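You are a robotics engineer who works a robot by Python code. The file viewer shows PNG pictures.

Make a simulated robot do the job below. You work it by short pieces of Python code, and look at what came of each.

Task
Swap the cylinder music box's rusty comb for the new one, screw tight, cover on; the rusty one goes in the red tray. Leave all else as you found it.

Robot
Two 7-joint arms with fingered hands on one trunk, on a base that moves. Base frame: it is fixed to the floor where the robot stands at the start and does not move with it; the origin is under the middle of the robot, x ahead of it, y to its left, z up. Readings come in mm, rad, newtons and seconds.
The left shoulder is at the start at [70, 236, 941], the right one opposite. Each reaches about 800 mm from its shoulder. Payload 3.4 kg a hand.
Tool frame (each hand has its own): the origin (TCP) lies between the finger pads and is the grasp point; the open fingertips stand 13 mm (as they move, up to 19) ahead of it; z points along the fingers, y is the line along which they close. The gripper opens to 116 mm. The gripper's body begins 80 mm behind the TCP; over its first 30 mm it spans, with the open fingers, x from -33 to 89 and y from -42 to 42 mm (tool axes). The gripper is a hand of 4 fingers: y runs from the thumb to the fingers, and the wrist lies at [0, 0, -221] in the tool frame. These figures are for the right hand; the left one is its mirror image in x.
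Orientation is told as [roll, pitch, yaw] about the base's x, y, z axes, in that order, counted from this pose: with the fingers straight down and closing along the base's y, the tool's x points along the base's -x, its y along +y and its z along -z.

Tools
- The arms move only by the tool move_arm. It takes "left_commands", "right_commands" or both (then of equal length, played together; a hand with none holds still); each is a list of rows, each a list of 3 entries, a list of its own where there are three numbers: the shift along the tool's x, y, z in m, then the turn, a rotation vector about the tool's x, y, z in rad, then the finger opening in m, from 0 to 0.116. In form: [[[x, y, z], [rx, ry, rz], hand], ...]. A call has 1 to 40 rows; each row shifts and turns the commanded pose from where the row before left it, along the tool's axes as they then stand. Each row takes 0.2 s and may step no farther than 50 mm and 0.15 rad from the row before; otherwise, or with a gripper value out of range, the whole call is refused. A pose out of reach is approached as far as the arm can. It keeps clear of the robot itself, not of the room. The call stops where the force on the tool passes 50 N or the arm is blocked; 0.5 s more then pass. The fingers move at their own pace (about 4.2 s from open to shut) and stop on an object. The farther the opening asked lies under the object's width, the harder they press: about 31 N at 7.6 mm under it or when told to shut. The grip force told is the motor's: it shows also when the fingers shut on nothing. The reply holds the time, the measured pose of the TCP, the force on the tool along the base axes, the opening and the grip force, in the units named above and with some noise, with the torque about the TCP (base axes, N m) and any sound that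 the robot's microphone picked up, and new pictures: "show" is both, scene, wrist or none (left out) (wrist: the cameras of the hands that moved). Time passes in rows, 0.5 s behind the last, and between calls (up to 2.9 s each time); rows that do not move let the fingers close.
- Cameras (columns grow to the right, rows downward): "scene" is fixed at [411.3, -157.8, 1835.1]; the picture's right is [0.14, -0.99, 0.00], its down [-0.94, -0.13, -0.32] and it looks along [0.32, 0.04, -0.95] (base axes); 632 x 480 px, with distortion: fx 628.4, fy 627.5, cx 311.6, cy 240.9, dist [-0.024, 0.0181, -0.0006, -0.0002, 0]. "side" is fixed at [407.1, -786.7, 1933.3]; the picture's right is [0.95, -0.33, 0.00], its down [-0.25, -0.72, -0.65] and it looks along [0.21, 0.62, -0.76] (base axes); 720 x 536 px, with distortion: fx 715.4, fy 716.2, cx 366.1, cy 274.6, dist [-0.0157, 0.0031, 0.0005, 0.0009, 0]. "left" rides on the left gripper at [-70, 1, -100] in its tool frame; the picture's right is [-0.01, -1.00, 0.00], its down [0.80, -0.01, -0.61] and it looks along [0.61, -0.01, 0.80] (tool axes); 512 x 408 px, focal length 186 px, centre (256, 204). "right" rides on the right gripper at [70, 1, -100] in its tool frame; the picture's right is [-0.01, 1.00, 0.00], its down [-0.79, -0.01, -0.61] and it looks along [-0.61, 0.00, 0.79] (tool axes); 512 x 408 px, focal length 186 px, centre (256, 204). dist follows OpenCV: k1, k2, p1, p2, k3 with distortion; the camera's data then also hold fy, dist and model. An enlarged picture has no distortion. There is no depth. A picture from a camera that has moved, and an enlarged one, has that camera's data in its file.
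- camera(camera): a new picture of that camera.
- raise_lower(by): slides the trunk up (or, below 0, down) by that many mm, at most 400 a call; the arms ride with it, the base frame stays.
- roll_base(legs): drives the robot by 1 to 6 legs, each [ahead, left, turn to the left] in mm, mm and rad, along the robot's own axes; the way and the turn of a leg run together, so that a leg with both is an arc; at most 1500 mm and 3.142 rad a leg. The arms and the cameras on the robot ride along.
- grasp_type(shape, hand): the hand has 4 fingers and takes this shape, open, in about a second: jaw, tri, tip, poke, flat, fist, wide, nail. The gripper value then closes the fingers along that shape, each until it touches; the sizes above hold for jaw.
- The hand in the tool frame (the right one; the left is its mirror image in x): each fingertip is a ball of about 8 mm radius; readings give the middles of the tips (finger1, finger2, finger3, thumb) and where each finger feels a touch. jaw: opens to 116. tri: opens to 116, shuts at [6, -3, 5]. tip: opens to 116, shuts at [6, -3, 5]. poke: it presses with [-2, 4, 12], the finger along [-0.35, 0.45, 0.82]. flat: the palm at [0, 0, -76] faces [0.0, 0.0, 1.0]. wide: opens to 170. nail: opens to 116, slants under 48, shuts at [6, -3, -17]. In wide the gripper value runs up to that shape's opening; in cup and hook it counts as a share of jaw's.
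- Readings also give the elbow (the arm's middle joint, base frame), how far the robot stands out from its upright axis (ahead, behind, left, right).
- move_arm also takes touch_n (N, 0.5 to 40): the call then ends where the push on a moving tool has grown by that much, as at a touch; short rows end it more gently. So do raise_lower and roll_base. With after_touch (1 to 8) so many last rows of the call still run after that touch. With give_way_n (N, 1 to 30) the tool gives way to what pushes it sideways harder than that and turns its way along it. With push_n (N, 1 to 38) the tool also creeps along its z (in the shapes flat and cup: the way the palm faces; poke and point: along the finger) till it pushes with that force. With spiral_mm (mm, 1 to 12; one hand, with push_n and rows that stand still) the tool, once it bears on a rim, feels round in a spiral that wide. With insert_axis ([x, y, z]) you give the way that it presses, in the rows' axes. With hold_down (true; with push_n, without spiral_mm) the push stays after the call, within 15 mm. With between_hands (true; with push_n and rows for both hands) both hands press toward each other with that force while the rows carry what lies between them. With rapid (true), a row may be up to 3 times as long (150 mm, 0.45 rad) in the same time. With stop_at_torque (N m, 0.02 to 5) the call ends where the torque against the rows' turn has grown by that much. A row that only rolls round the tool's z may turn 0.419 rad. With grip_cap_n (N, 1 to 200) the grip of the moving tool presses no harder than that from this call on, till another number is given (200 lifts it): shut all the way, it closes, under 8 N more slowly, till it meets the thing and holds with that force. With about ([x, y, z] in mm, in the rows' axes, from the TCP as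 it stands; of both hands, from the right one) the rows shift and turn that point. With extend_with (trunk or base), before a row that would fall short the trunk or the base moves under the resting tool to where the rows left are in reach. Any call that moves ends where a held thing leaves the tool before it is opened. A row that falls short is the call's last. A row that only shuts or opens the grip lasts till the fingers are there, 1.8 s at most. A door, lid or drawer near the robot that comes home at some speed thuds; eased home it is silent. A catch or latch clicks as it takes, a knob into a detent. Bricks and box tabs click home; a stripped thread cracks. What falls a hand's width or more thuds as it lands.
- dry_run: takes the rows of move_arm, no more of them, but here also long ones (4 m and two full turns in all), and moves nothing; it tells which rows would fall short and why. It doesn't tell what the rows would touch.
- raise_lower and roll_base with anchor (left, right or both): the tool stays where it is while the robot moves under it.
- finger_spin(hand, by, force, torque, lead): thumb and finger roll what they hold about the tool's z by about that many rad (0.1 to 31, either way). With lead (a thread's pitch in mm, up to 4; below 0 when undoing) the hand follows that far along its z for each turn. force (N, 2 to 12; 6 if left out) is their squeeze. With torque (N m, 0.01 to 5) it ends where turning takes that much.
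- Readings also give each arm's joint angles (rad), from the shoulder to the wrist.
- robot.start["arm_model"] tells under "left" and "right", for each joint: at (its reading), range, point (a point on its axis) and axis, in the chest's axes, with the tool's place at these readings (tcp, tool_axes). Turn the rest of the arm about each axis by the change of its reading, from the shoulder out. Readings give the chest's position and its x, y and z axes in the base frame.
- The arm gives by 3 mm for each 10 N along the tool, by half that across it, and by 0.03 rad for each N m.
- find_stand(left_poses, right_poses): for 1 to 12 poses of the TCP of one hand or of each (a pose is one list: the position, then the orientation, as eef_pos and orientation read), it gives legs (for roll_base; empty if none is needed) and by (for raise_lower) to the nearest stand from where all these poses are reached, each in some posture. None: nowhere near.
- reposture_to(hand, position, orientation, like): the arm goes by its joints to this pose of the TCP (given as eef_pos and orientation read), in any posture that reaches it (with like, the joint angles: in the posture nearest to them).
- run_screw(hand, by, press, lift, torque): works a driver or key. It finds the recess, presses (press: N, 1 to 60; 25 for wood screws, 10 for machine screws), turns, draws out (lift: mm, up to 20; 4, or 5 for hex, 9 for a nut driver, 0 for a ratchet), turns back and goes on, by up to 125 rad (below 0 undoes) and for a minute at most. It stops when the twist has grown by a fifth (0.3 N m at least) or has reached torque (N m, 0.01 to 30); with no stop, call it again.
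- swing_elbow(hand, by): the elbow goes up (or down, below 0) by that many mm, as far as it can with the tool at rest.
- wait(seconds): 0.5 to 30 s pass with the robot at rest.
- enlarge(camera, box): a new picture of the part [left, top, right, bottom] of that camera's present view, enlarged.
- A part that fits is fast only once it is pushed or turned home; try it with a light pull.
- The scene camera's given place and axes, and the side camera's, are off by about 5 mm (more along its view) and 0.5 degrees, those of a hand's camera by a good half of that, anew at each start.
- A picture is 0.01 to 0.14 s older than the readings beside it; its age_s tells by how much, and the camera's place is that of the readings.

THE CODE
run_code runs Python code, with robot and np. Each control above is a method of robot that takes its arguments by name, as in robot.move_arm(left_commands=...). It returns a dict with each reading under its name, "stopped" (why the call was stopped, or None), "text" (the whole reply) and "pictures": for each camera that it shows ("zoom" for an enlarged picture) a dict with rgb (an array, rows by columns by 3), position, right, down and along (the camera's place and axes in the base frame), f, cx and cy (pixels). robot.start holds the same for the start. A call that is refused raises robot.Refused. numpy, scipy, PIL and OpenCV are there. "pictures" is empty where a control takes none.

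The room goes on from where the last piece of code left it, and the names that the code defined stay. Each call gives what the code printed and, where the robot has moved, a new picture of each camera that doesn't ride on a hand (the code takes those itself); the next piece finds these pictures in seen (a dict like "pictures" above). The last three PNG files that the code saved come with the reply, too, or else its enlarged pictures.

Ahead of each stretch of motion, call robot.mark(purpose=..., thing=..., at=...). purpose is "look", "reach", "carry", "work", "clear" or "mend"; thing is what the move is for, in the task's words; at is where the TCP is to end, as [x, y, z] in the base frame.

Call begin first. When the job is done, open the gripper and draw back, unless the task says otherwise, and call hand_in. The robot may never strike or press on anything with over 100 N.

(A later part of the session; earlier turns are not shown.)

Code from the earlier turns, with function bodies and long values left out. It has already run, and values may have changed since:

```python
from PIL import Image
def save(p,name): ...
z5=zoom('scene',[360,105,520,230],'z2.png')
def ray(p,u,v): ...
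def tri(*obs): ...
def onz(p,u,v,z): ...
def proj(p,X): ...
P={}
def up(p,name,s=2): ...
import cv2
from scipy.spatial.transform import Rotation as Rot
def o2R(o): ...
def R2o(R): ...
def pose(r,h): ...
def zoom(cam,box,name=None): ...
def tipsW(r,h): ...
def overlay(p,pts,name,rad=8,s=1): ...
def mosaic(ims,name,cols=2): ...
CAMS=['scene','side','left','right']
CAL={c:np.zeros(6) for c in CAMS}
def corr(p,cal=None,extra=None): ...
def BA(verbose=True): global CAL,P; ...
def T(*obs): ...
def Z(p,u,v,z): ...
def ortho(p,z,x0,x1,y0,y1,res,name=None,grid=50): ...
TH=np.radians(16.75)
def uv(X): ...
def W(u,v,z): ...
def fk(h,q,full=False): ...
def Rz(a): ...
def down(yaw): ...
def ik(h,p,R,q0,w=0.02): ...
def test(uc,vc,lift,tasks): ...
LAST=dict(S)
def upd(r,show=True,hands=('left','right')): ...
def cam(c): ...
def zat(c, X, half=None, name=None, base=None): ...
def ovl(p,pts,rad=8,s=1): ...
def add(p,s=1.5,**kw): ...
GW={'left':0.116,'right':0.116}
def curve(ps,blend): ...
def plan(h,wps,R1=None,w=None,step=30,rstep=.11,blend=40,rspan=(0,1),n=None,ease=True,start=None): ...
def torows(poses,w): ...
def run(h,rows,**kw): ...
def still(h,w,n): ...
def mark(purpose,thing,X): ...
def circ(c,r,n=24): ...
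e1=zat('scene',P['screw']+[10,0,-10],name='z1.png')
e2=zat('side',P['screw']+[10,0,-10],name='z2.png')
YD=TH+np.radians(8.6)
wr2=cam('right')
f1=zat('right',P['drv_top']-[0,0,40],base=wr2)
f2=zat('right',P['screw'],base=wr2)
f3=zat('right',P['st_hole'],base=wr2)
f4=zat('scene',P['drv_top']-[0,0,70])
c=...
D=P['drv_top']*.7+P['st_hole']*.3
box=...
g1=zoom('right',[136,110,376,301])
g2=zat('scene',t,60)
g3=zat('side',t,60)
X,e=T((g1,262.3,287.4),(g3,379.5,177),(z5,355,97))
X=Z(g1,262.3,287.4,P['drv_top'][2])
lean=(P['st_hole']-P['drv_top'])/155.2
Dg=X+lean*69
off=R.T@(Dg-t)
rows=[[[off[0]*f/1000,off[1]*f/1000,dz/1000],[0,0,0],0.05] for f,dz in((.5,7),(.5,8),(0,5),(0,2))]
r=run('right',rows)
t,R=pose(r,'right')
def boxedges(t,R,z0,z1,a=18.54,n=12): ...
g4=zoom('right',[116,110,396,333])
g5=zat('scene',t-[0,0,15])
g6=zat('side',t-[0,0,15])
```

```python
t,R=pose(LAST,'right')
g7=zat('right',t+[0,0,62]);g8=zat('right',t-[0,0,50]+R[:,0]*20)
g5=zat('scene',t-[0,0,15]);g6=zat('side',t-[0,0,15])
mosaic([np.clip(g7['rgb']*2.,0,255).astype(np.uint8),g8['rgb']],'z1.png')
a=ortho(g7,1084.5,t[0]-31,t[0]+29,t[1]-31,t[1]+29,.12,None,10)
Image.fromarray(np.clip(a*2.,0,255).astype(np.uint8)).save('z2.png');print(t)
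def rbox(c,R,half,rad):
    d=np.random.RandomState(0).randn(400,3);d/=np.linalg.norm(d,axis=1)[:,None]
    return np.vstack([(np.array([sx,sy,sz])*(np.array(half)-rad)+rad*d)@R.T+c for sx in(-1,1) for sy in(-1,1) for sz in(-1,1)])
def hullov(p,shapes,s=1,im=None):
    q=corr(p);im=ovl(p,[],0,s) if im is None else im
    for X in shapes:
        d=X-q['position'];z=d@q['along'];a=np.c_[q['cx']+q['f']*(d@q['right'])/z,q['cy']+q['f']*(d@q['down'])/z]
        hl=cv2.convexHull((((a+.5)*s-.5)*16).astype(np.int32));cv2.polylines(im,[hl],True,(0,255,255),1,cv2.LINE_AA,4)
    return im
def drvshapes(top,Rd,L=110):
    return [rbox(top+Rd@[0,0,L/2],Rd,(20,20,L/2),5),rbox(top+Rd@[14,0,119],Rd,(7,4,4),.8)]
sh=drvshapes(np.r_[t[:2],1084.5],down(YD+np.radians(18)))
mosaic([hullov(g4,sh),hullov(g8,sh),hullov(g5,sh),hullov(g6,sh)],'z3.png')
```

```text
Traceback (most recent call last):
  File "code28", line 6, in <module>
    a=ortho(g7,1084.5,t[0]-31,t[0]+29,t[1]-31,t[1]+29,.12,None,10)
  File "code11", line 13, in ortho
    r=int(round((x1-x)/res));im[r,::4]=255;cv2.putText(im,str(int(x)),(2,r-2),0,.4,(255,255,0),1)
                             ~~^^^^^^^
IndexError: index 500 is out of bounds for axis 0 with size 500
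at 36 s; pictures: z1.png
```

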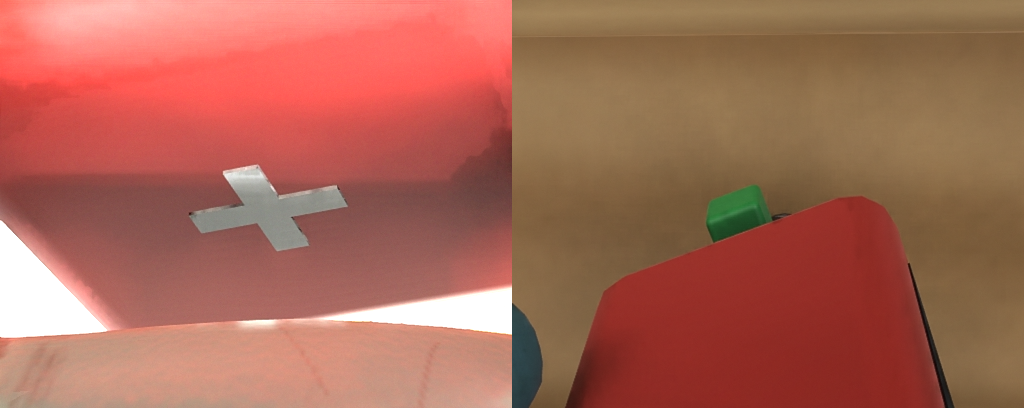

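```python
print('cross len earlier',[np.linalg.norm(Z(f1,215,307.5,z)-Z(f1,278,307.5,z)) for z in(1084,1086)],[np.linalg.norm(Z(g1,239.5,288,z)-Z(g1,285.5,287.5,z)) for z in(1084,1086)])
for z in(1083,1084,1085,1086):
    a,b,c,d=[Z(g7,u,v,z) for u,v in((194,223.5),(341.5,195),(240,168),(293,248))]
    print(z,R.T@((a+b+c+d)/4-t),round(np.linalg.norm(a-b),2),round(np.linalg.norm(c-d),2),np.degrees(np.arctan2((b-a)[1],(b-a)[0])-np.pi/2-YD).round(1),np.degrees(np.arctan2((d-c)[1],(d-c)[0])-YD).round(1))
def rbox(c,R,half,rad):
    d=np.random.RandomState(0).randn(400,3);d/=np.linalg.norm(d,axis=1)[:,None]
    return np.vstack([(np.array([sx,sy,sz])*(np.array(half)-rad)+rad*d)@R.T+c for sx in(-1,1) for sy in(-1,1) for sz in(-1,1)])
def hullov(p,shapes,s=1,im=None):
    q=corr(p);im=ovl(p,[],0,s) if im is None else im
    for X in shapes:
        d=X-q['position'];z=d@q['along'];a=np.c_[q['cx']+q['f']*(d@q['right'])/z,q['cy']+q['f']*(d@q['down'])/z]
        hl=cv2.convexHull((((a+.5)*s-.5)*16).astype(np.int32));cv2.polylines(im,[hl],True,(0,255,255),1,cv2.LINE_AA,4)
    return im
def drvshapes(top,Rd,L=110):
    return [rbox(top+Rd@[0,0,L/2],Rd,(20,20,L/2),5),rbox(top+Rd@[14,0,119],Rd,(7,4,4),.8)]
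sh=drvshapes(np.r_[t[:2],1085],down(YD+np.radians(20)))
mosaic([hullov(g4,sh),hullov(g8,sh),hullov(g5,sh),hullov(g6,sh)],'z3.png')
```

```text
cross len earlier [np.float64(10.41686358809368), np.float64(10.291659985000946)] [np.float64(10.693779882179857), np.float64(10.342000507411017)]
1083 [ -4.    0.7 -60.2] 11.09 12.01 20.9 18.6
1084 [ -2.    0.7 -61.2] 10.81 11.7 20.9 18.6
1085 [ -0.    0.6 -62.2] 10.52 11.39 20.9 18.6
1086 [  2.    0.6 -63.2] 10.23 11.08 20.9 18.6
at 36 s; pictures: z3.png
```

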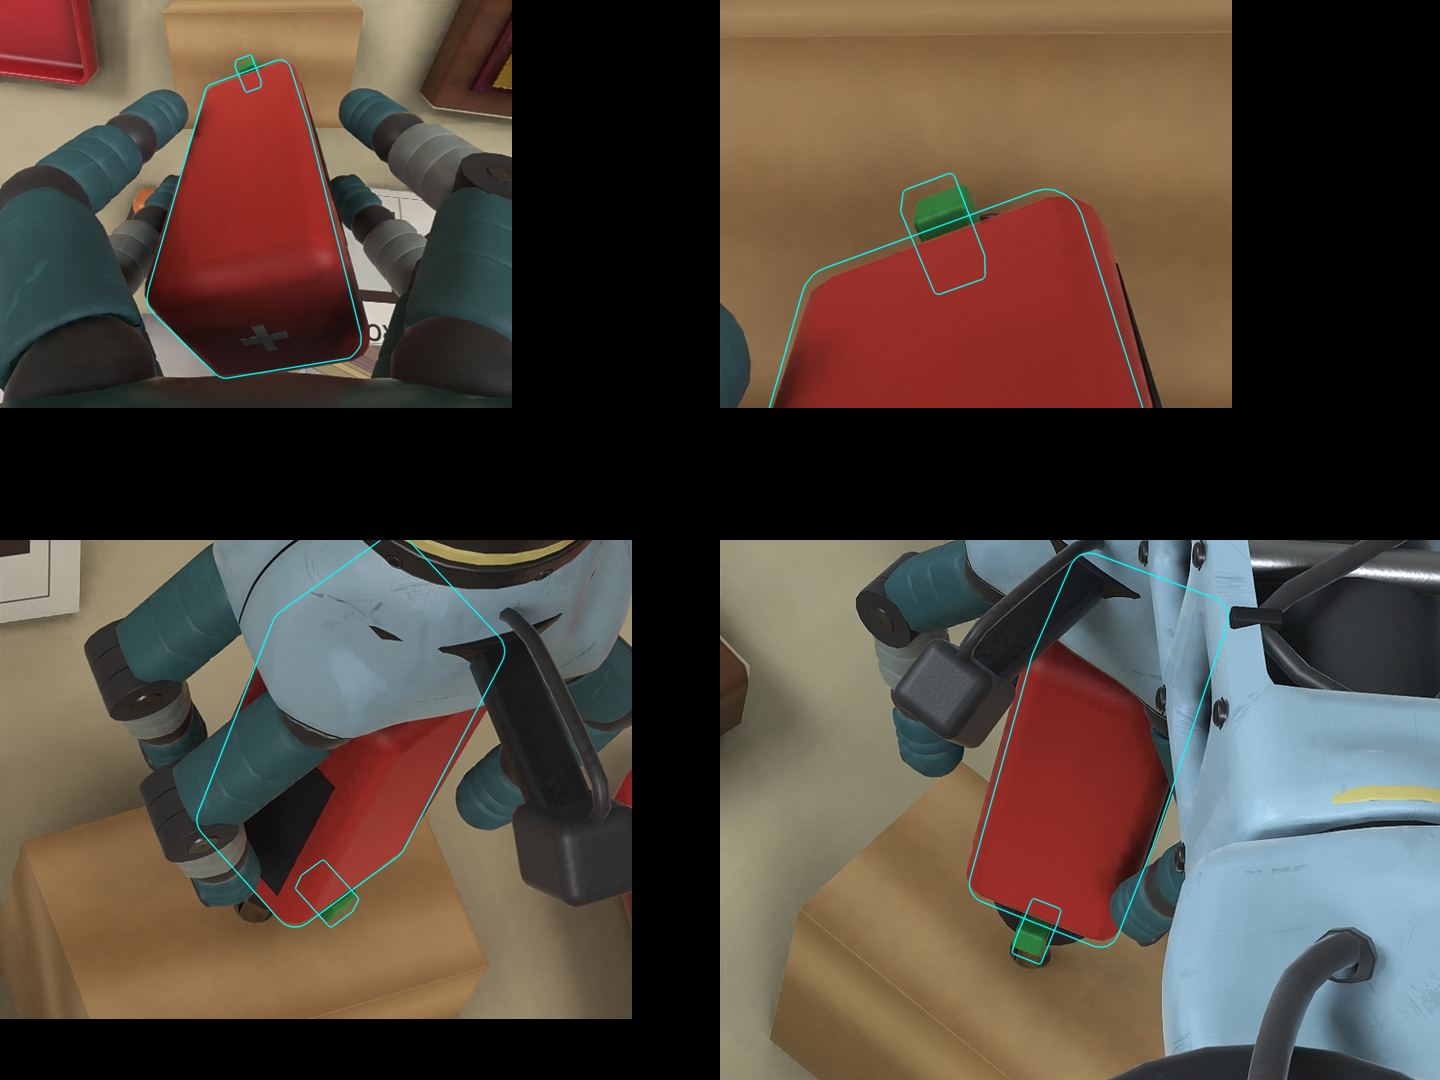

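```python
mark('mend','electric screwdriver',W(712,-518,1036))
a=np.radians(20.5)
rows=[[[0,0,-.005],[0,0,0],.056],[[0,0,-.005],[0,0,0],.056],[[-.0005,.001,-.003],[0,0,-a*.15],.056]]+[[[0,0,0],[0,0,-a*f],.056] for f in(.25,.25,.22,.13)]
r=run('right',rows)
def drvcheck(dx=0,dy=0,dyaw=0,ztop=None):
    t,R=pose(LAST,'right')
    zt=(1085.3-t[2]) if ztop is None else ztop
    sh=drvshapes(t+R@[dx,dy,-zt],R@Rz(-np.radians(dyaw)))
    mosaic([hullov(g,sh) for g in GG],'z3.png')
def drvpics():
    global GG
    t,R=pose(LAST,'right')
    GG=[zoom('right',[126,110,386,317]),zat('right',t+R@[20,0,58]),zat('scene',t-[0,0,30]),zat('side',t-[0,0,30])]
drvpics();drvcheck()
```

```text
t 37.8 stopped: None
  right uvz [ 711.2 -515.9 1034.5] rp -0.001 0.006 yaw-TH 29.20 deg F(uvz) [-0.   0.5  0.4] T [-0.03, -0.04, -0.03] w 55.9 g 0.0
  + right joints allow a turn about the tool's z of [4.363, -1.745]
at 38 s; pictures: scene, side, z3.png
```

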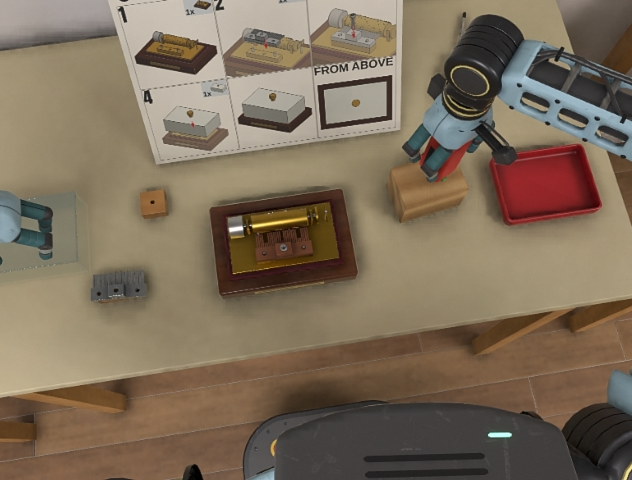

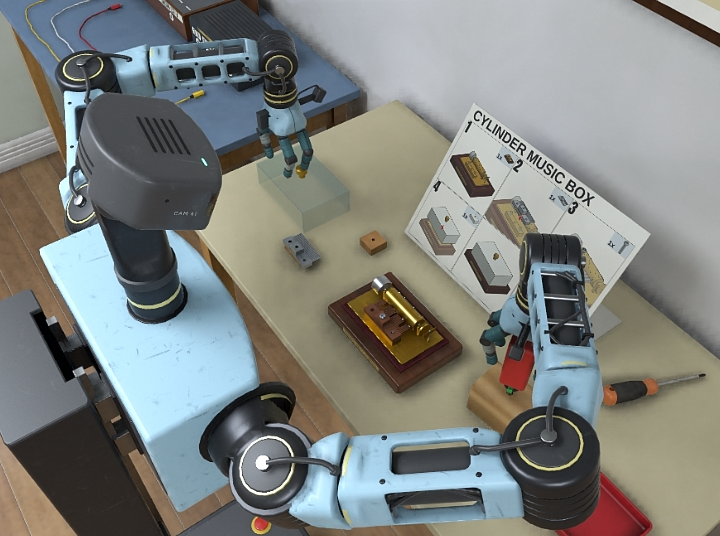

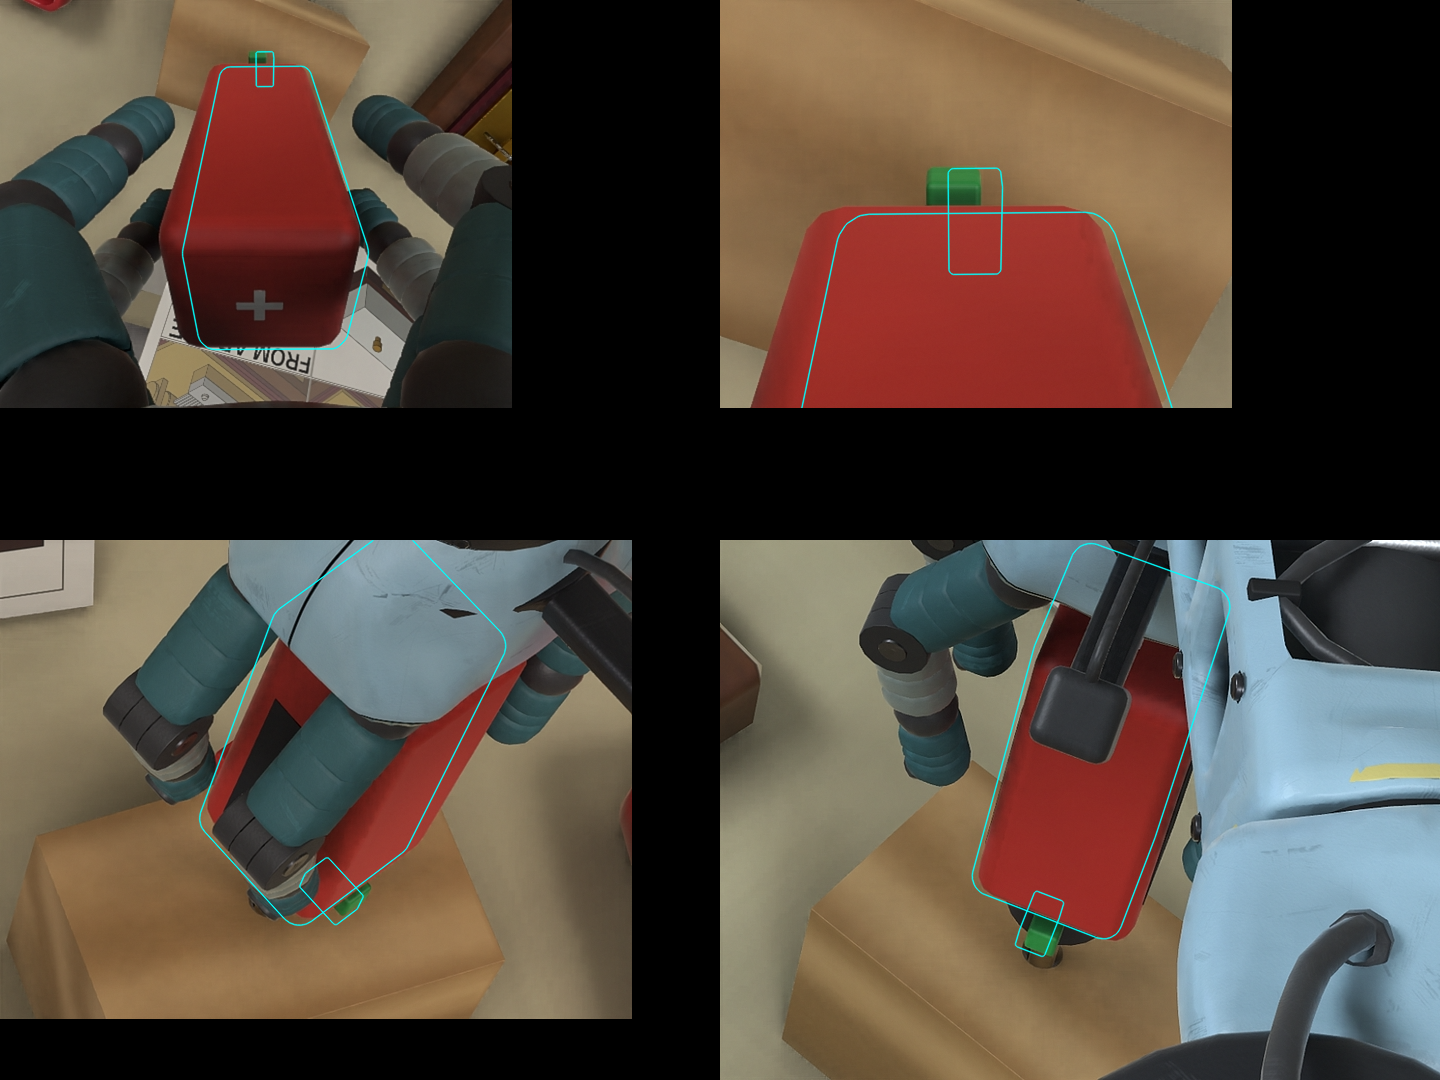

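```python
mark('reach','electric screwdriver',W(712,-517,1035))
r=run('right',[[[0,-.0012,0],[0,0,0],0.0]]+still('right',0,5),grip_cap_n=200);print(r['right_fingertips'])
DRV0=pose(r,'right')
drvpics();drvcheck()
```

```text
t 39.9 stopped: None
  right uvz [ 711.1 -516.8 1034.1] rp 0.001 0.004 yaw-TH 29.20 deg F(uvz) [0.4 0.9 0.9] T [0.12, 0.0, 0.0] w 36.8 g 31.2
  + left_mean force [0.08, 0.14, 0.22]
  + right_mean force [0.19, 0.39, -0.18]
  + right_touch [[17.8, 22.4, 4.7], [-18.4, 21.1, 4.2], [-16.4, -20.7, 3.8], [18.5, -19.6, 2.7]]
  + right joints allow a turn about the tool's z of [4.363, -1.745]
[[19.0, 27.3, 4.1], [-19.5, 26.0, 4.7], [-19.2, -24.6, 4.1], [19.4, -24.4, 2.5]]
at 40 s; pictures: scene, side, z3.png
```

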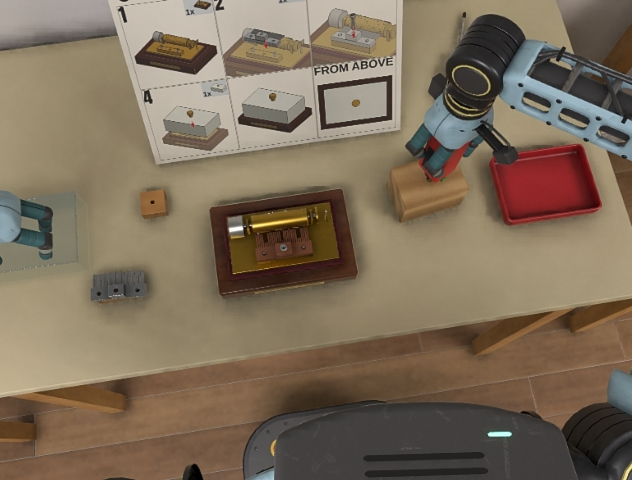

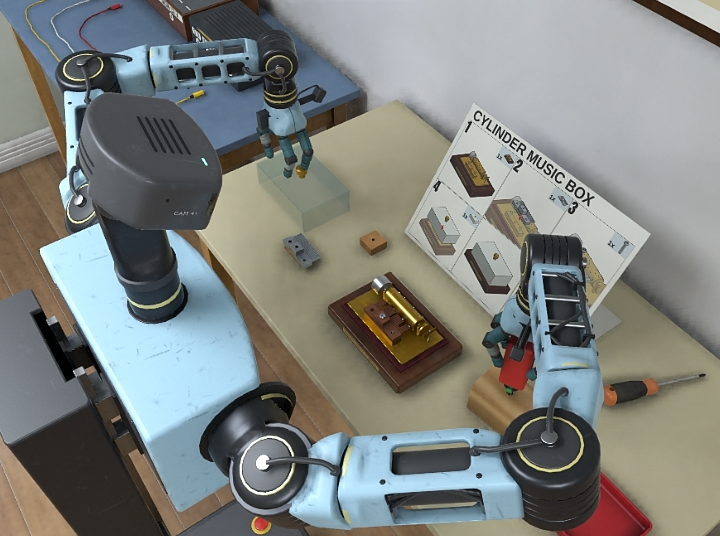

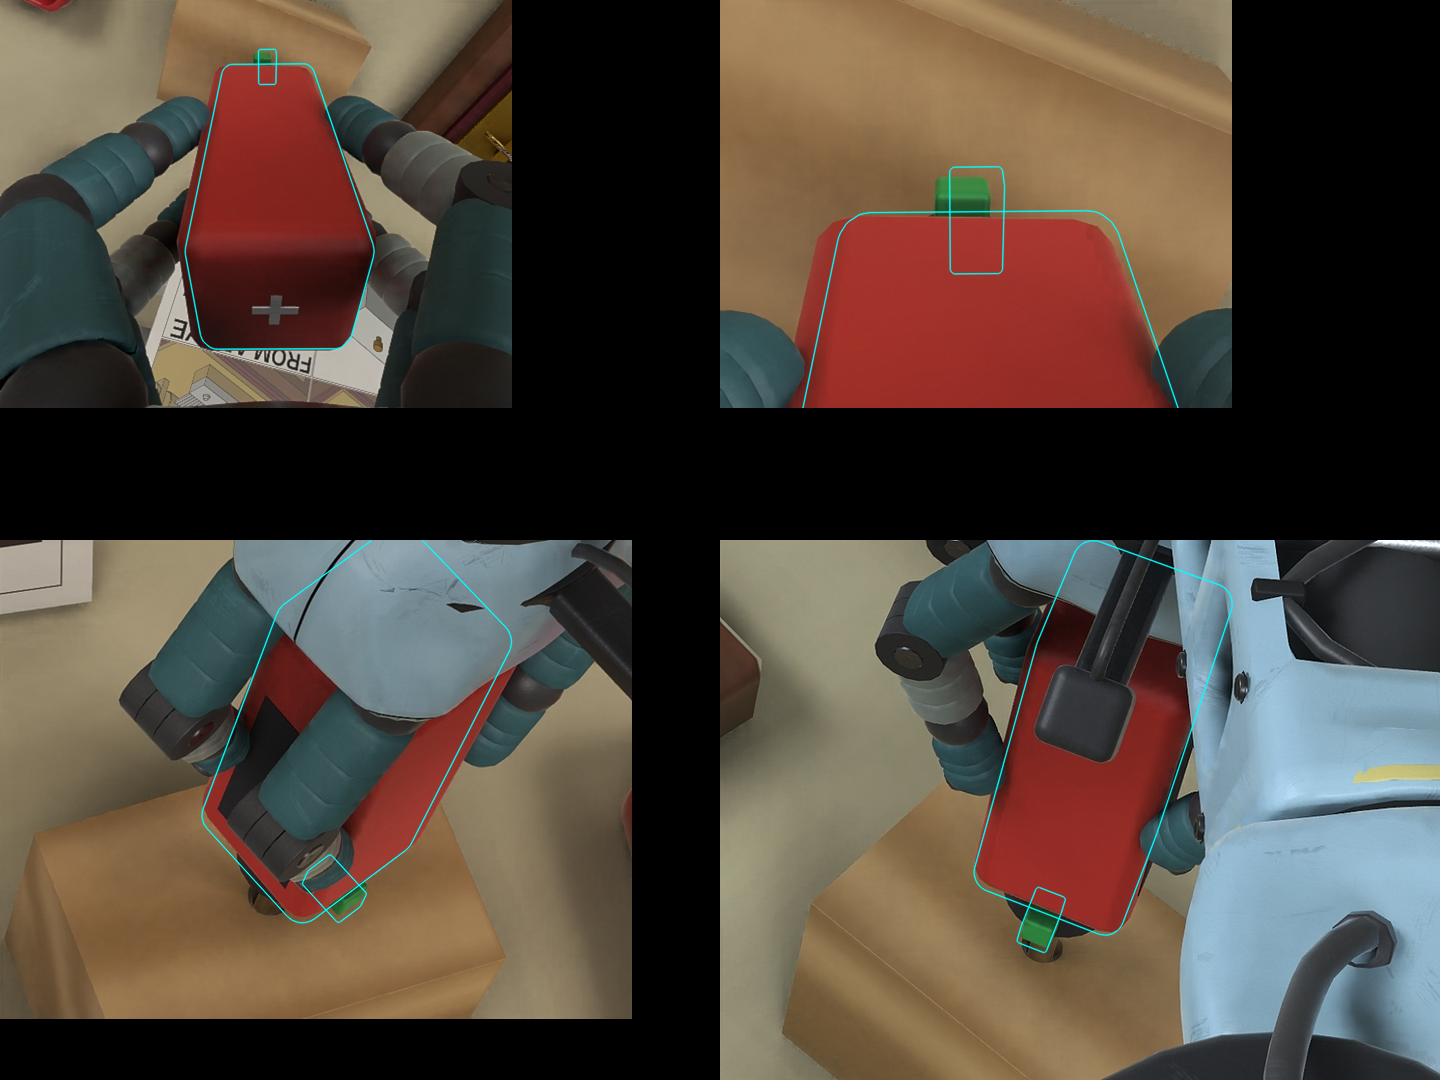

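```python
mark('carry','electric screwdriver',W(634.5,-275,1080))
r=run('right',[[[0,0,-d/1000],[0,0,0],0] for d in(3,6,10,14,16,14,10,5)]);print(r['right_fingertips'])
t,R=pose(r,'right')
ax=[t+R@[0,0,z] for z in range(60,171,10)]
h1=zat('scene',t+R@[0,0,110]);h2=zat('side',t+R@[0,0,110]);h3=zat('right',t+R@[0,0,130]);wl5=cam('left');h4=zat('left',t+R@[0,0,110],base=wl5)
mosaic([ovl(h,ax,0) for h in(h1,h2,h3,h4)],'z1.png')
```

```text
t 42.0 stopped: None
  right uvz [ 711.1 -519.3 1113.1] rp -0.001 0.006 yaw-TH 29.20 deg F(uvz) [ 0.3  0.2 -3. ] T [0.04, 0.01, 0.0] w 36.8 g 31.7
  + right_touch [[18.5, 22.5, 4.0], [-17.3, 21.4, 4.5], [-16.7, -20.3, 4.2], [19.4, -20.2, 2.4]]
  + right joints allow a turn about the tool's z of [4.363, -1.745]
[[19.0, 27.3, 4.1], [-19.5, 26.0, 4.7], [-19.2, -24.6, 4.1], [19.4, -24.4, 2.5]]
at 42 s; pictures: scene, side, z1.png
```

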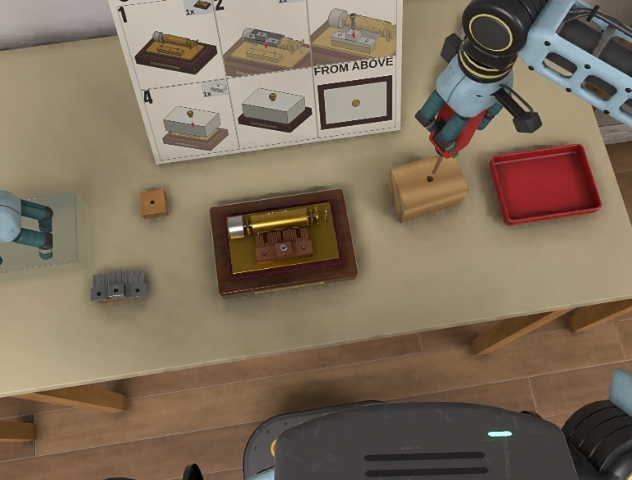

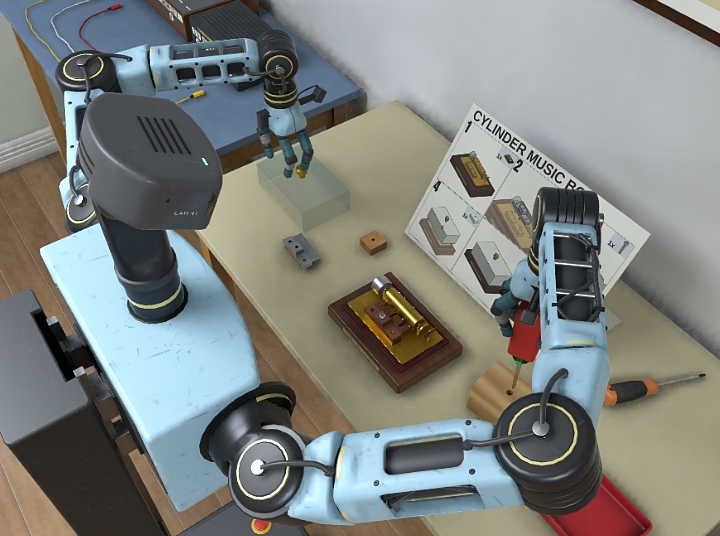

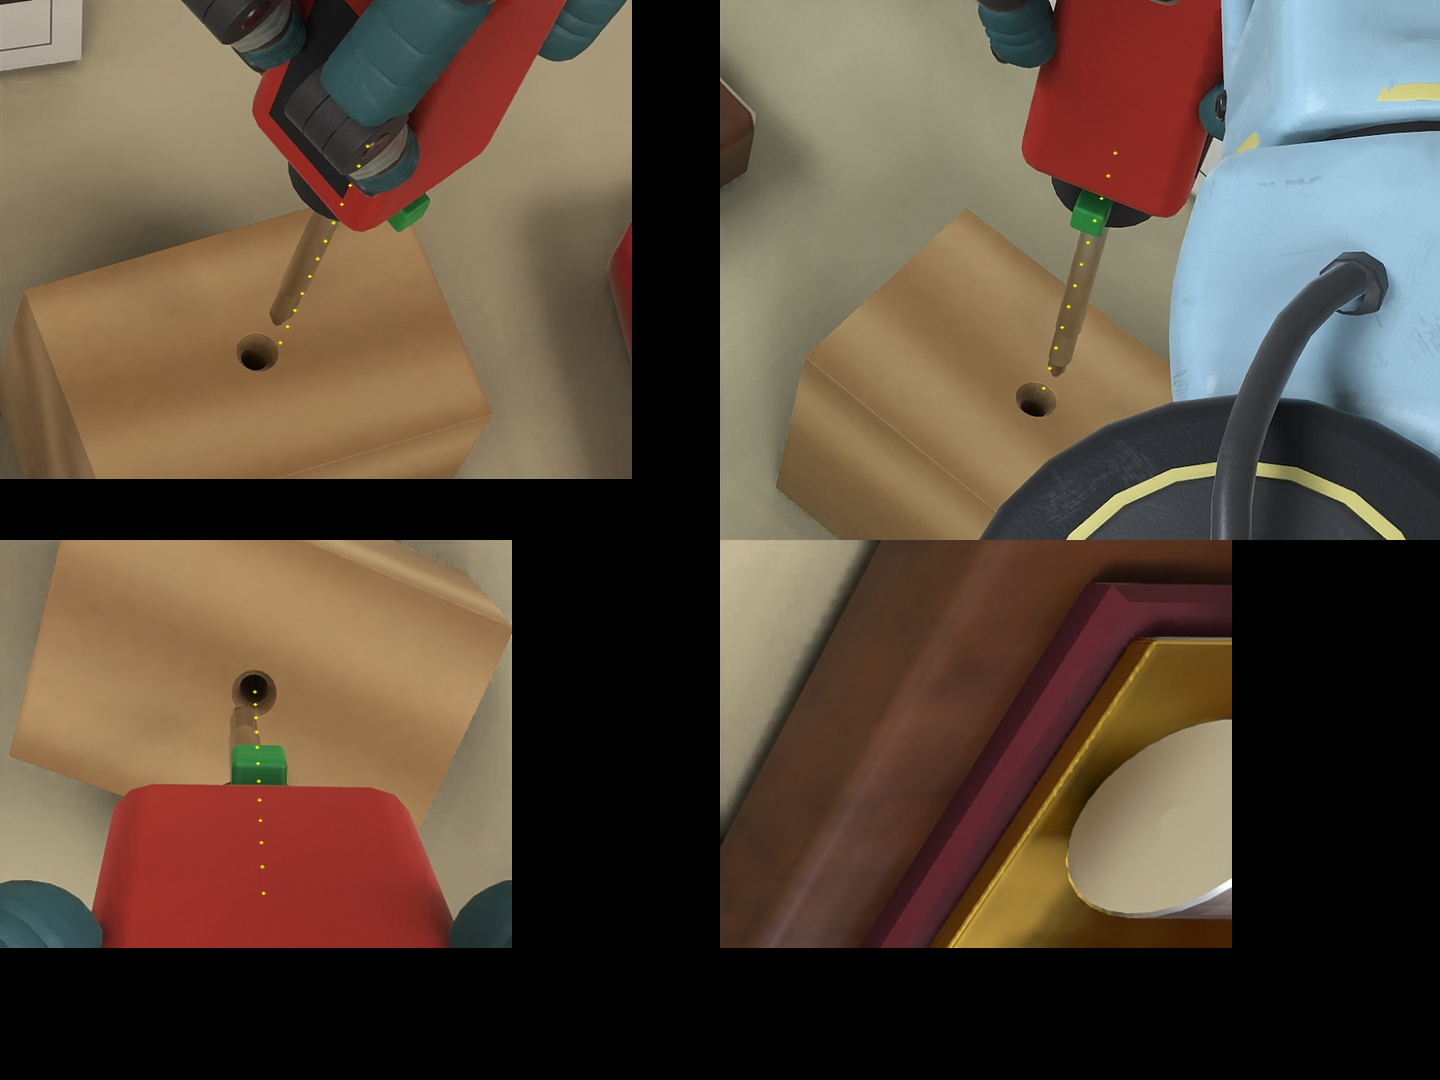

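```python
def crop(p,c,hw=50,s=5,pts=(),rad=0):
    im=ovl(p,pts,rad,s);u,v=[int(round(a)) for a in c]
    im=np.pad(im,((hw*s,hw*s),(hw*s,hw*s),(0,0)))
    o=im[v*s:(v+2*hw)*s,u*s:(u+2*hw)*s].copy()
    for k in range(-hw,hw):
        if (u+k)%10==0: x=int((k+hw+.5)*s);cv2.line(o,(x,0),(x,6),(255,255,255));cv2.putText(o,str(u+k),(x-12,18),0,.35,(255,255,255))
        if (v+k)%10==0: y=int((k+hw+.5)*s);cv2.line(o,(0,y),(6,y),(255,255,255));cv2.putText(o,str(v+k),(8,y+4),0,.35,(255,255,255))
    return o
X,e=T((h1,276,324),(h2,336,376),(h3,239,167));print(uv(X),e,R.T@(X-t))
H,e=T((h1,257.5,352),(h2,316,399.5),(h3,254,153));print('hole',uv(H),e)
B,e=T((h1,415,219),(h2,366.5,221),(h3,259,213));print('bar end',R.T@(B-t),e)
mosaic([crop(h1,(276,324),pts=[X,H]),crop(h2,(336,376),pts=[X,H]),crop(h3,(245,180),pts=[X,H,B])],'z1.png',3)
h5=zat('right',t+R@[0,0,-51]);save(h5,'z2.png')
```

```text
[ 715.1 -520.3  943.8] [0.46, 0.78, 1.19] [ -4.   -2.6 169.3]
hole [ 713.6 -517.3  930. ] [0.26, 0.59, 0.67]
bar end [19.1  0.2 66.1] [0.56, 0.7, 0.84]
at 42 s; pictures: z1.png, z2.png
```

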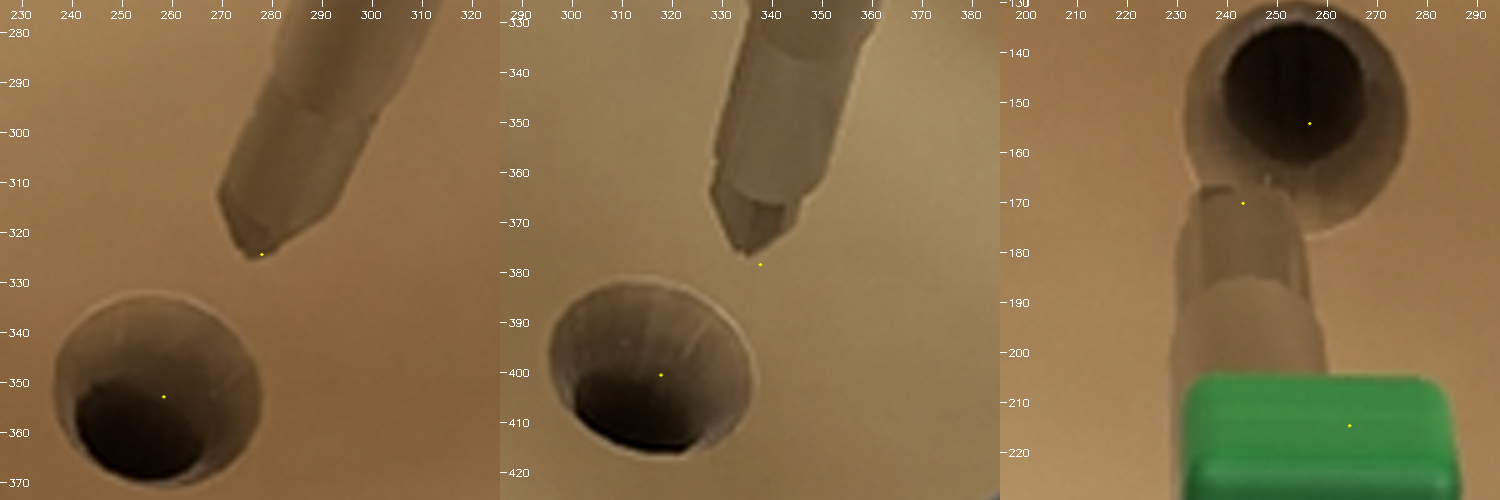

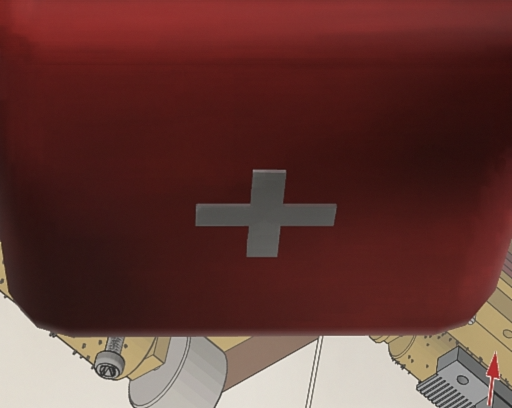

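```python
TIP=np.array([-4.0,-2.8,169.3]);AX=TIP-[0,.6,-51];AX/=np.linalg.norm(AX)
def drvR(yaw,f=.6):
    rv=np.cross(AX,[0,0,1.]);return down(yaw)@Rot.from_rotvec(rv*f).as_matrix()
RS=drvR(TH-np.radians(65))
G=P['screw']+[0,0,22]-RS@TIP
mark('carry','electric screwdriver',G-[0,0,16])
t,R=pose(LAST,'right')
rows=plan('right',[t+[0,0,35],G+[0,0,22],G],RS,step=30,rstep=.135,blend=35,rspan=(.03,.97))
print(robot.dry_run(right_commands=rows)['text'])
r=run('right',rows);print(r['right_fingertips'],r['right_joint angles'])
def tippics(X=None,rad=0):
    global HH
    t,R=pose(LAST,'right');tp=t+R@TIP
    X=P['screw'] if X is None else X
    HH=[zat('scene',tp+[0,0,30]),zat('side',tp+[0,0,40]),zat('right',tp),zat('left',tp)]
    mosaic([ovl(h,[tp,X],rad) for h in HH],'z1.png');print('tip-screw uvz',uv(tp-X))
tippics()
```

```text
every row is in reach
right fingertips at the last pose, as now bent (base frame): [[694.0, -44.0, 1126.0], [719.0, -73.0, 1126.0], [681.0, -107.0, 1125.0], [656.0, -78.0, 1126.0]]
t 45.9 stopped: None
  right uvz [ 635.6 -270.7 1130.5] rp 0.012 0.011 yaw-TH -65.05 deg F(uvz) [-0.3 -0.2 -2.4] T [-0.01, -0.01, 0.0] w 37.5 g 30.4
  + right_touch [[17.4, 22.2, 4.5], [-18.8, 21.0, 3.7], [-18.1, -20.8, 4.1], [18.0, -19.2, 2.4]]
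  + right joints allow a turn about the tool's z of [2.443, -3.84]
[[19.0, 27.3, 4.1], [-19.5, 26.0, 4.7], [-19.2, -24.6, 4.1], [18.3, -24.2, 3.3]] [2.225, 0.091, -1.899, 1.487, 2.248, -1.398, 0.796]
tip-screw uvz [ 1.2  2.3 23.8]
at 46 s; pictures: scene, side, z1.png
```

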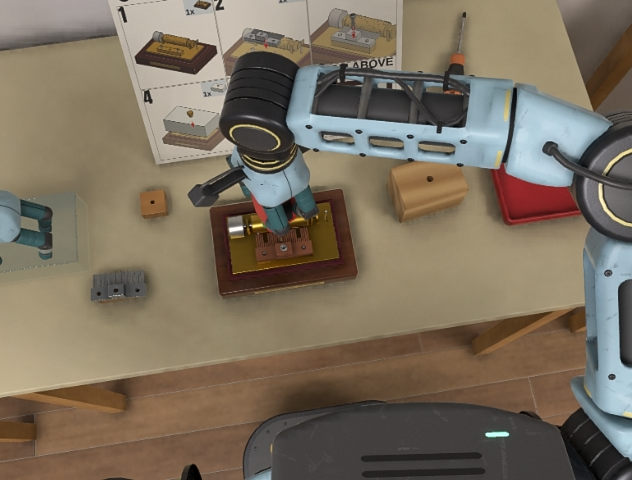

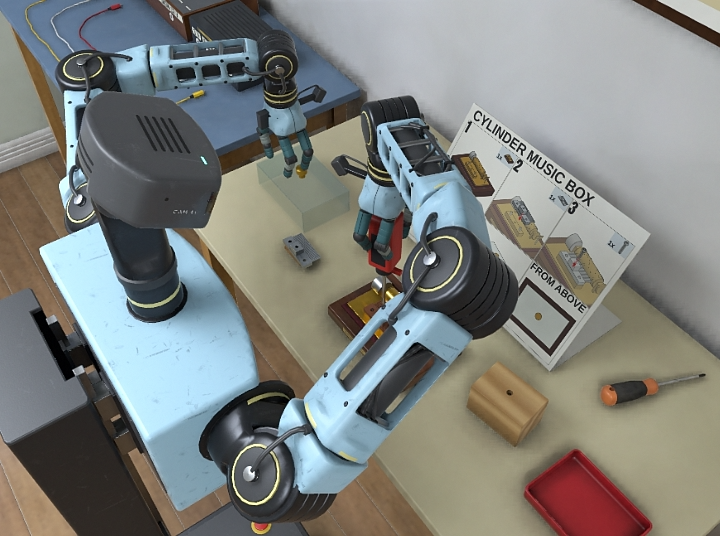

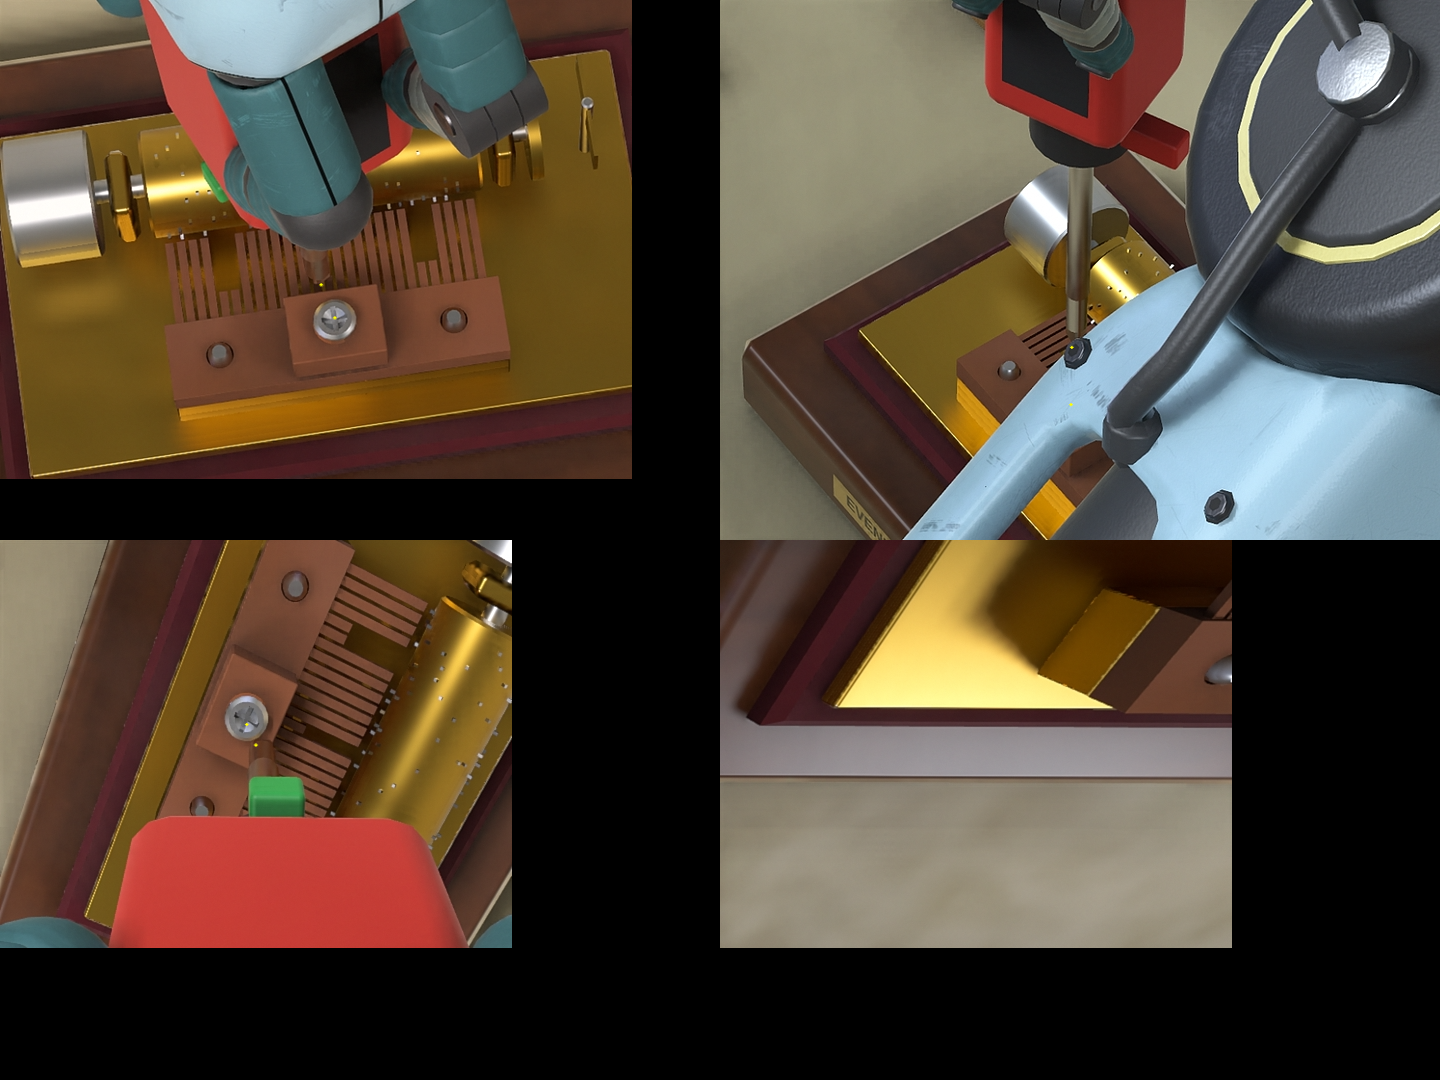

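```python
t,R=pose(LAST,'right')
i1=zat('side',t+R@[-20,0,66],40)
Rd=R@Rot.from_rotvec(-np.cross(AX,[0,0,1.])).as_matrix();top=t+R@[0,.6,-51]
sh=[rbox(top+Rd@[0,0,55],Rd,(20,20,55),5),rbox(top+Rd@[-7,0,117],Rd,(28,4,4),.8)]
mosaic([i1['rgb'],hullov(i1,sh)],'z1.png')
mark('reach',"direction bar of the electric screwdriver",W(645,-235,1070))
r=upd(robot.grasp_type(shape='poke',hand='left'),hands=('left',));print(r['left_fingertips'])
GW['left']=r['left_gripper_width']/1000
Image.fromarray(ovl(cam('left'),tipsW(r,'left'),8,2)).save('z2.png')
i2=zat('side',pose(r,'left')[0]+[0,0,50]);Image.fromarray(ovl(i2,tipsW(r,'left'))).save('z3.png')
```

```text
t 47.5 stopped: None
  left uvz [ 659.8   72.2 1040.3] rp -0.002 0.002 yaw-TH -0.08 deg F(uvz) [-0.3 -0.1 -0.1] T [-0.03, -0.01, 0.02] w 0.0 g 0.1
  + right_touch [[17.8, 22.0, 3.9], [-19.2, 21.3, 3.7], [-16.9, -20.9, 3.9], [18.7, -20.3, 3.6]]
[[-18.4, 13.7, -16.2], [18.9, 11.8, -19.3], [19.9, -12.2, -17.4], [-2.4, 0.7, 4.7]]
at 47 s; pictures: scene, side, z1.png, z2.png, z3.png
```

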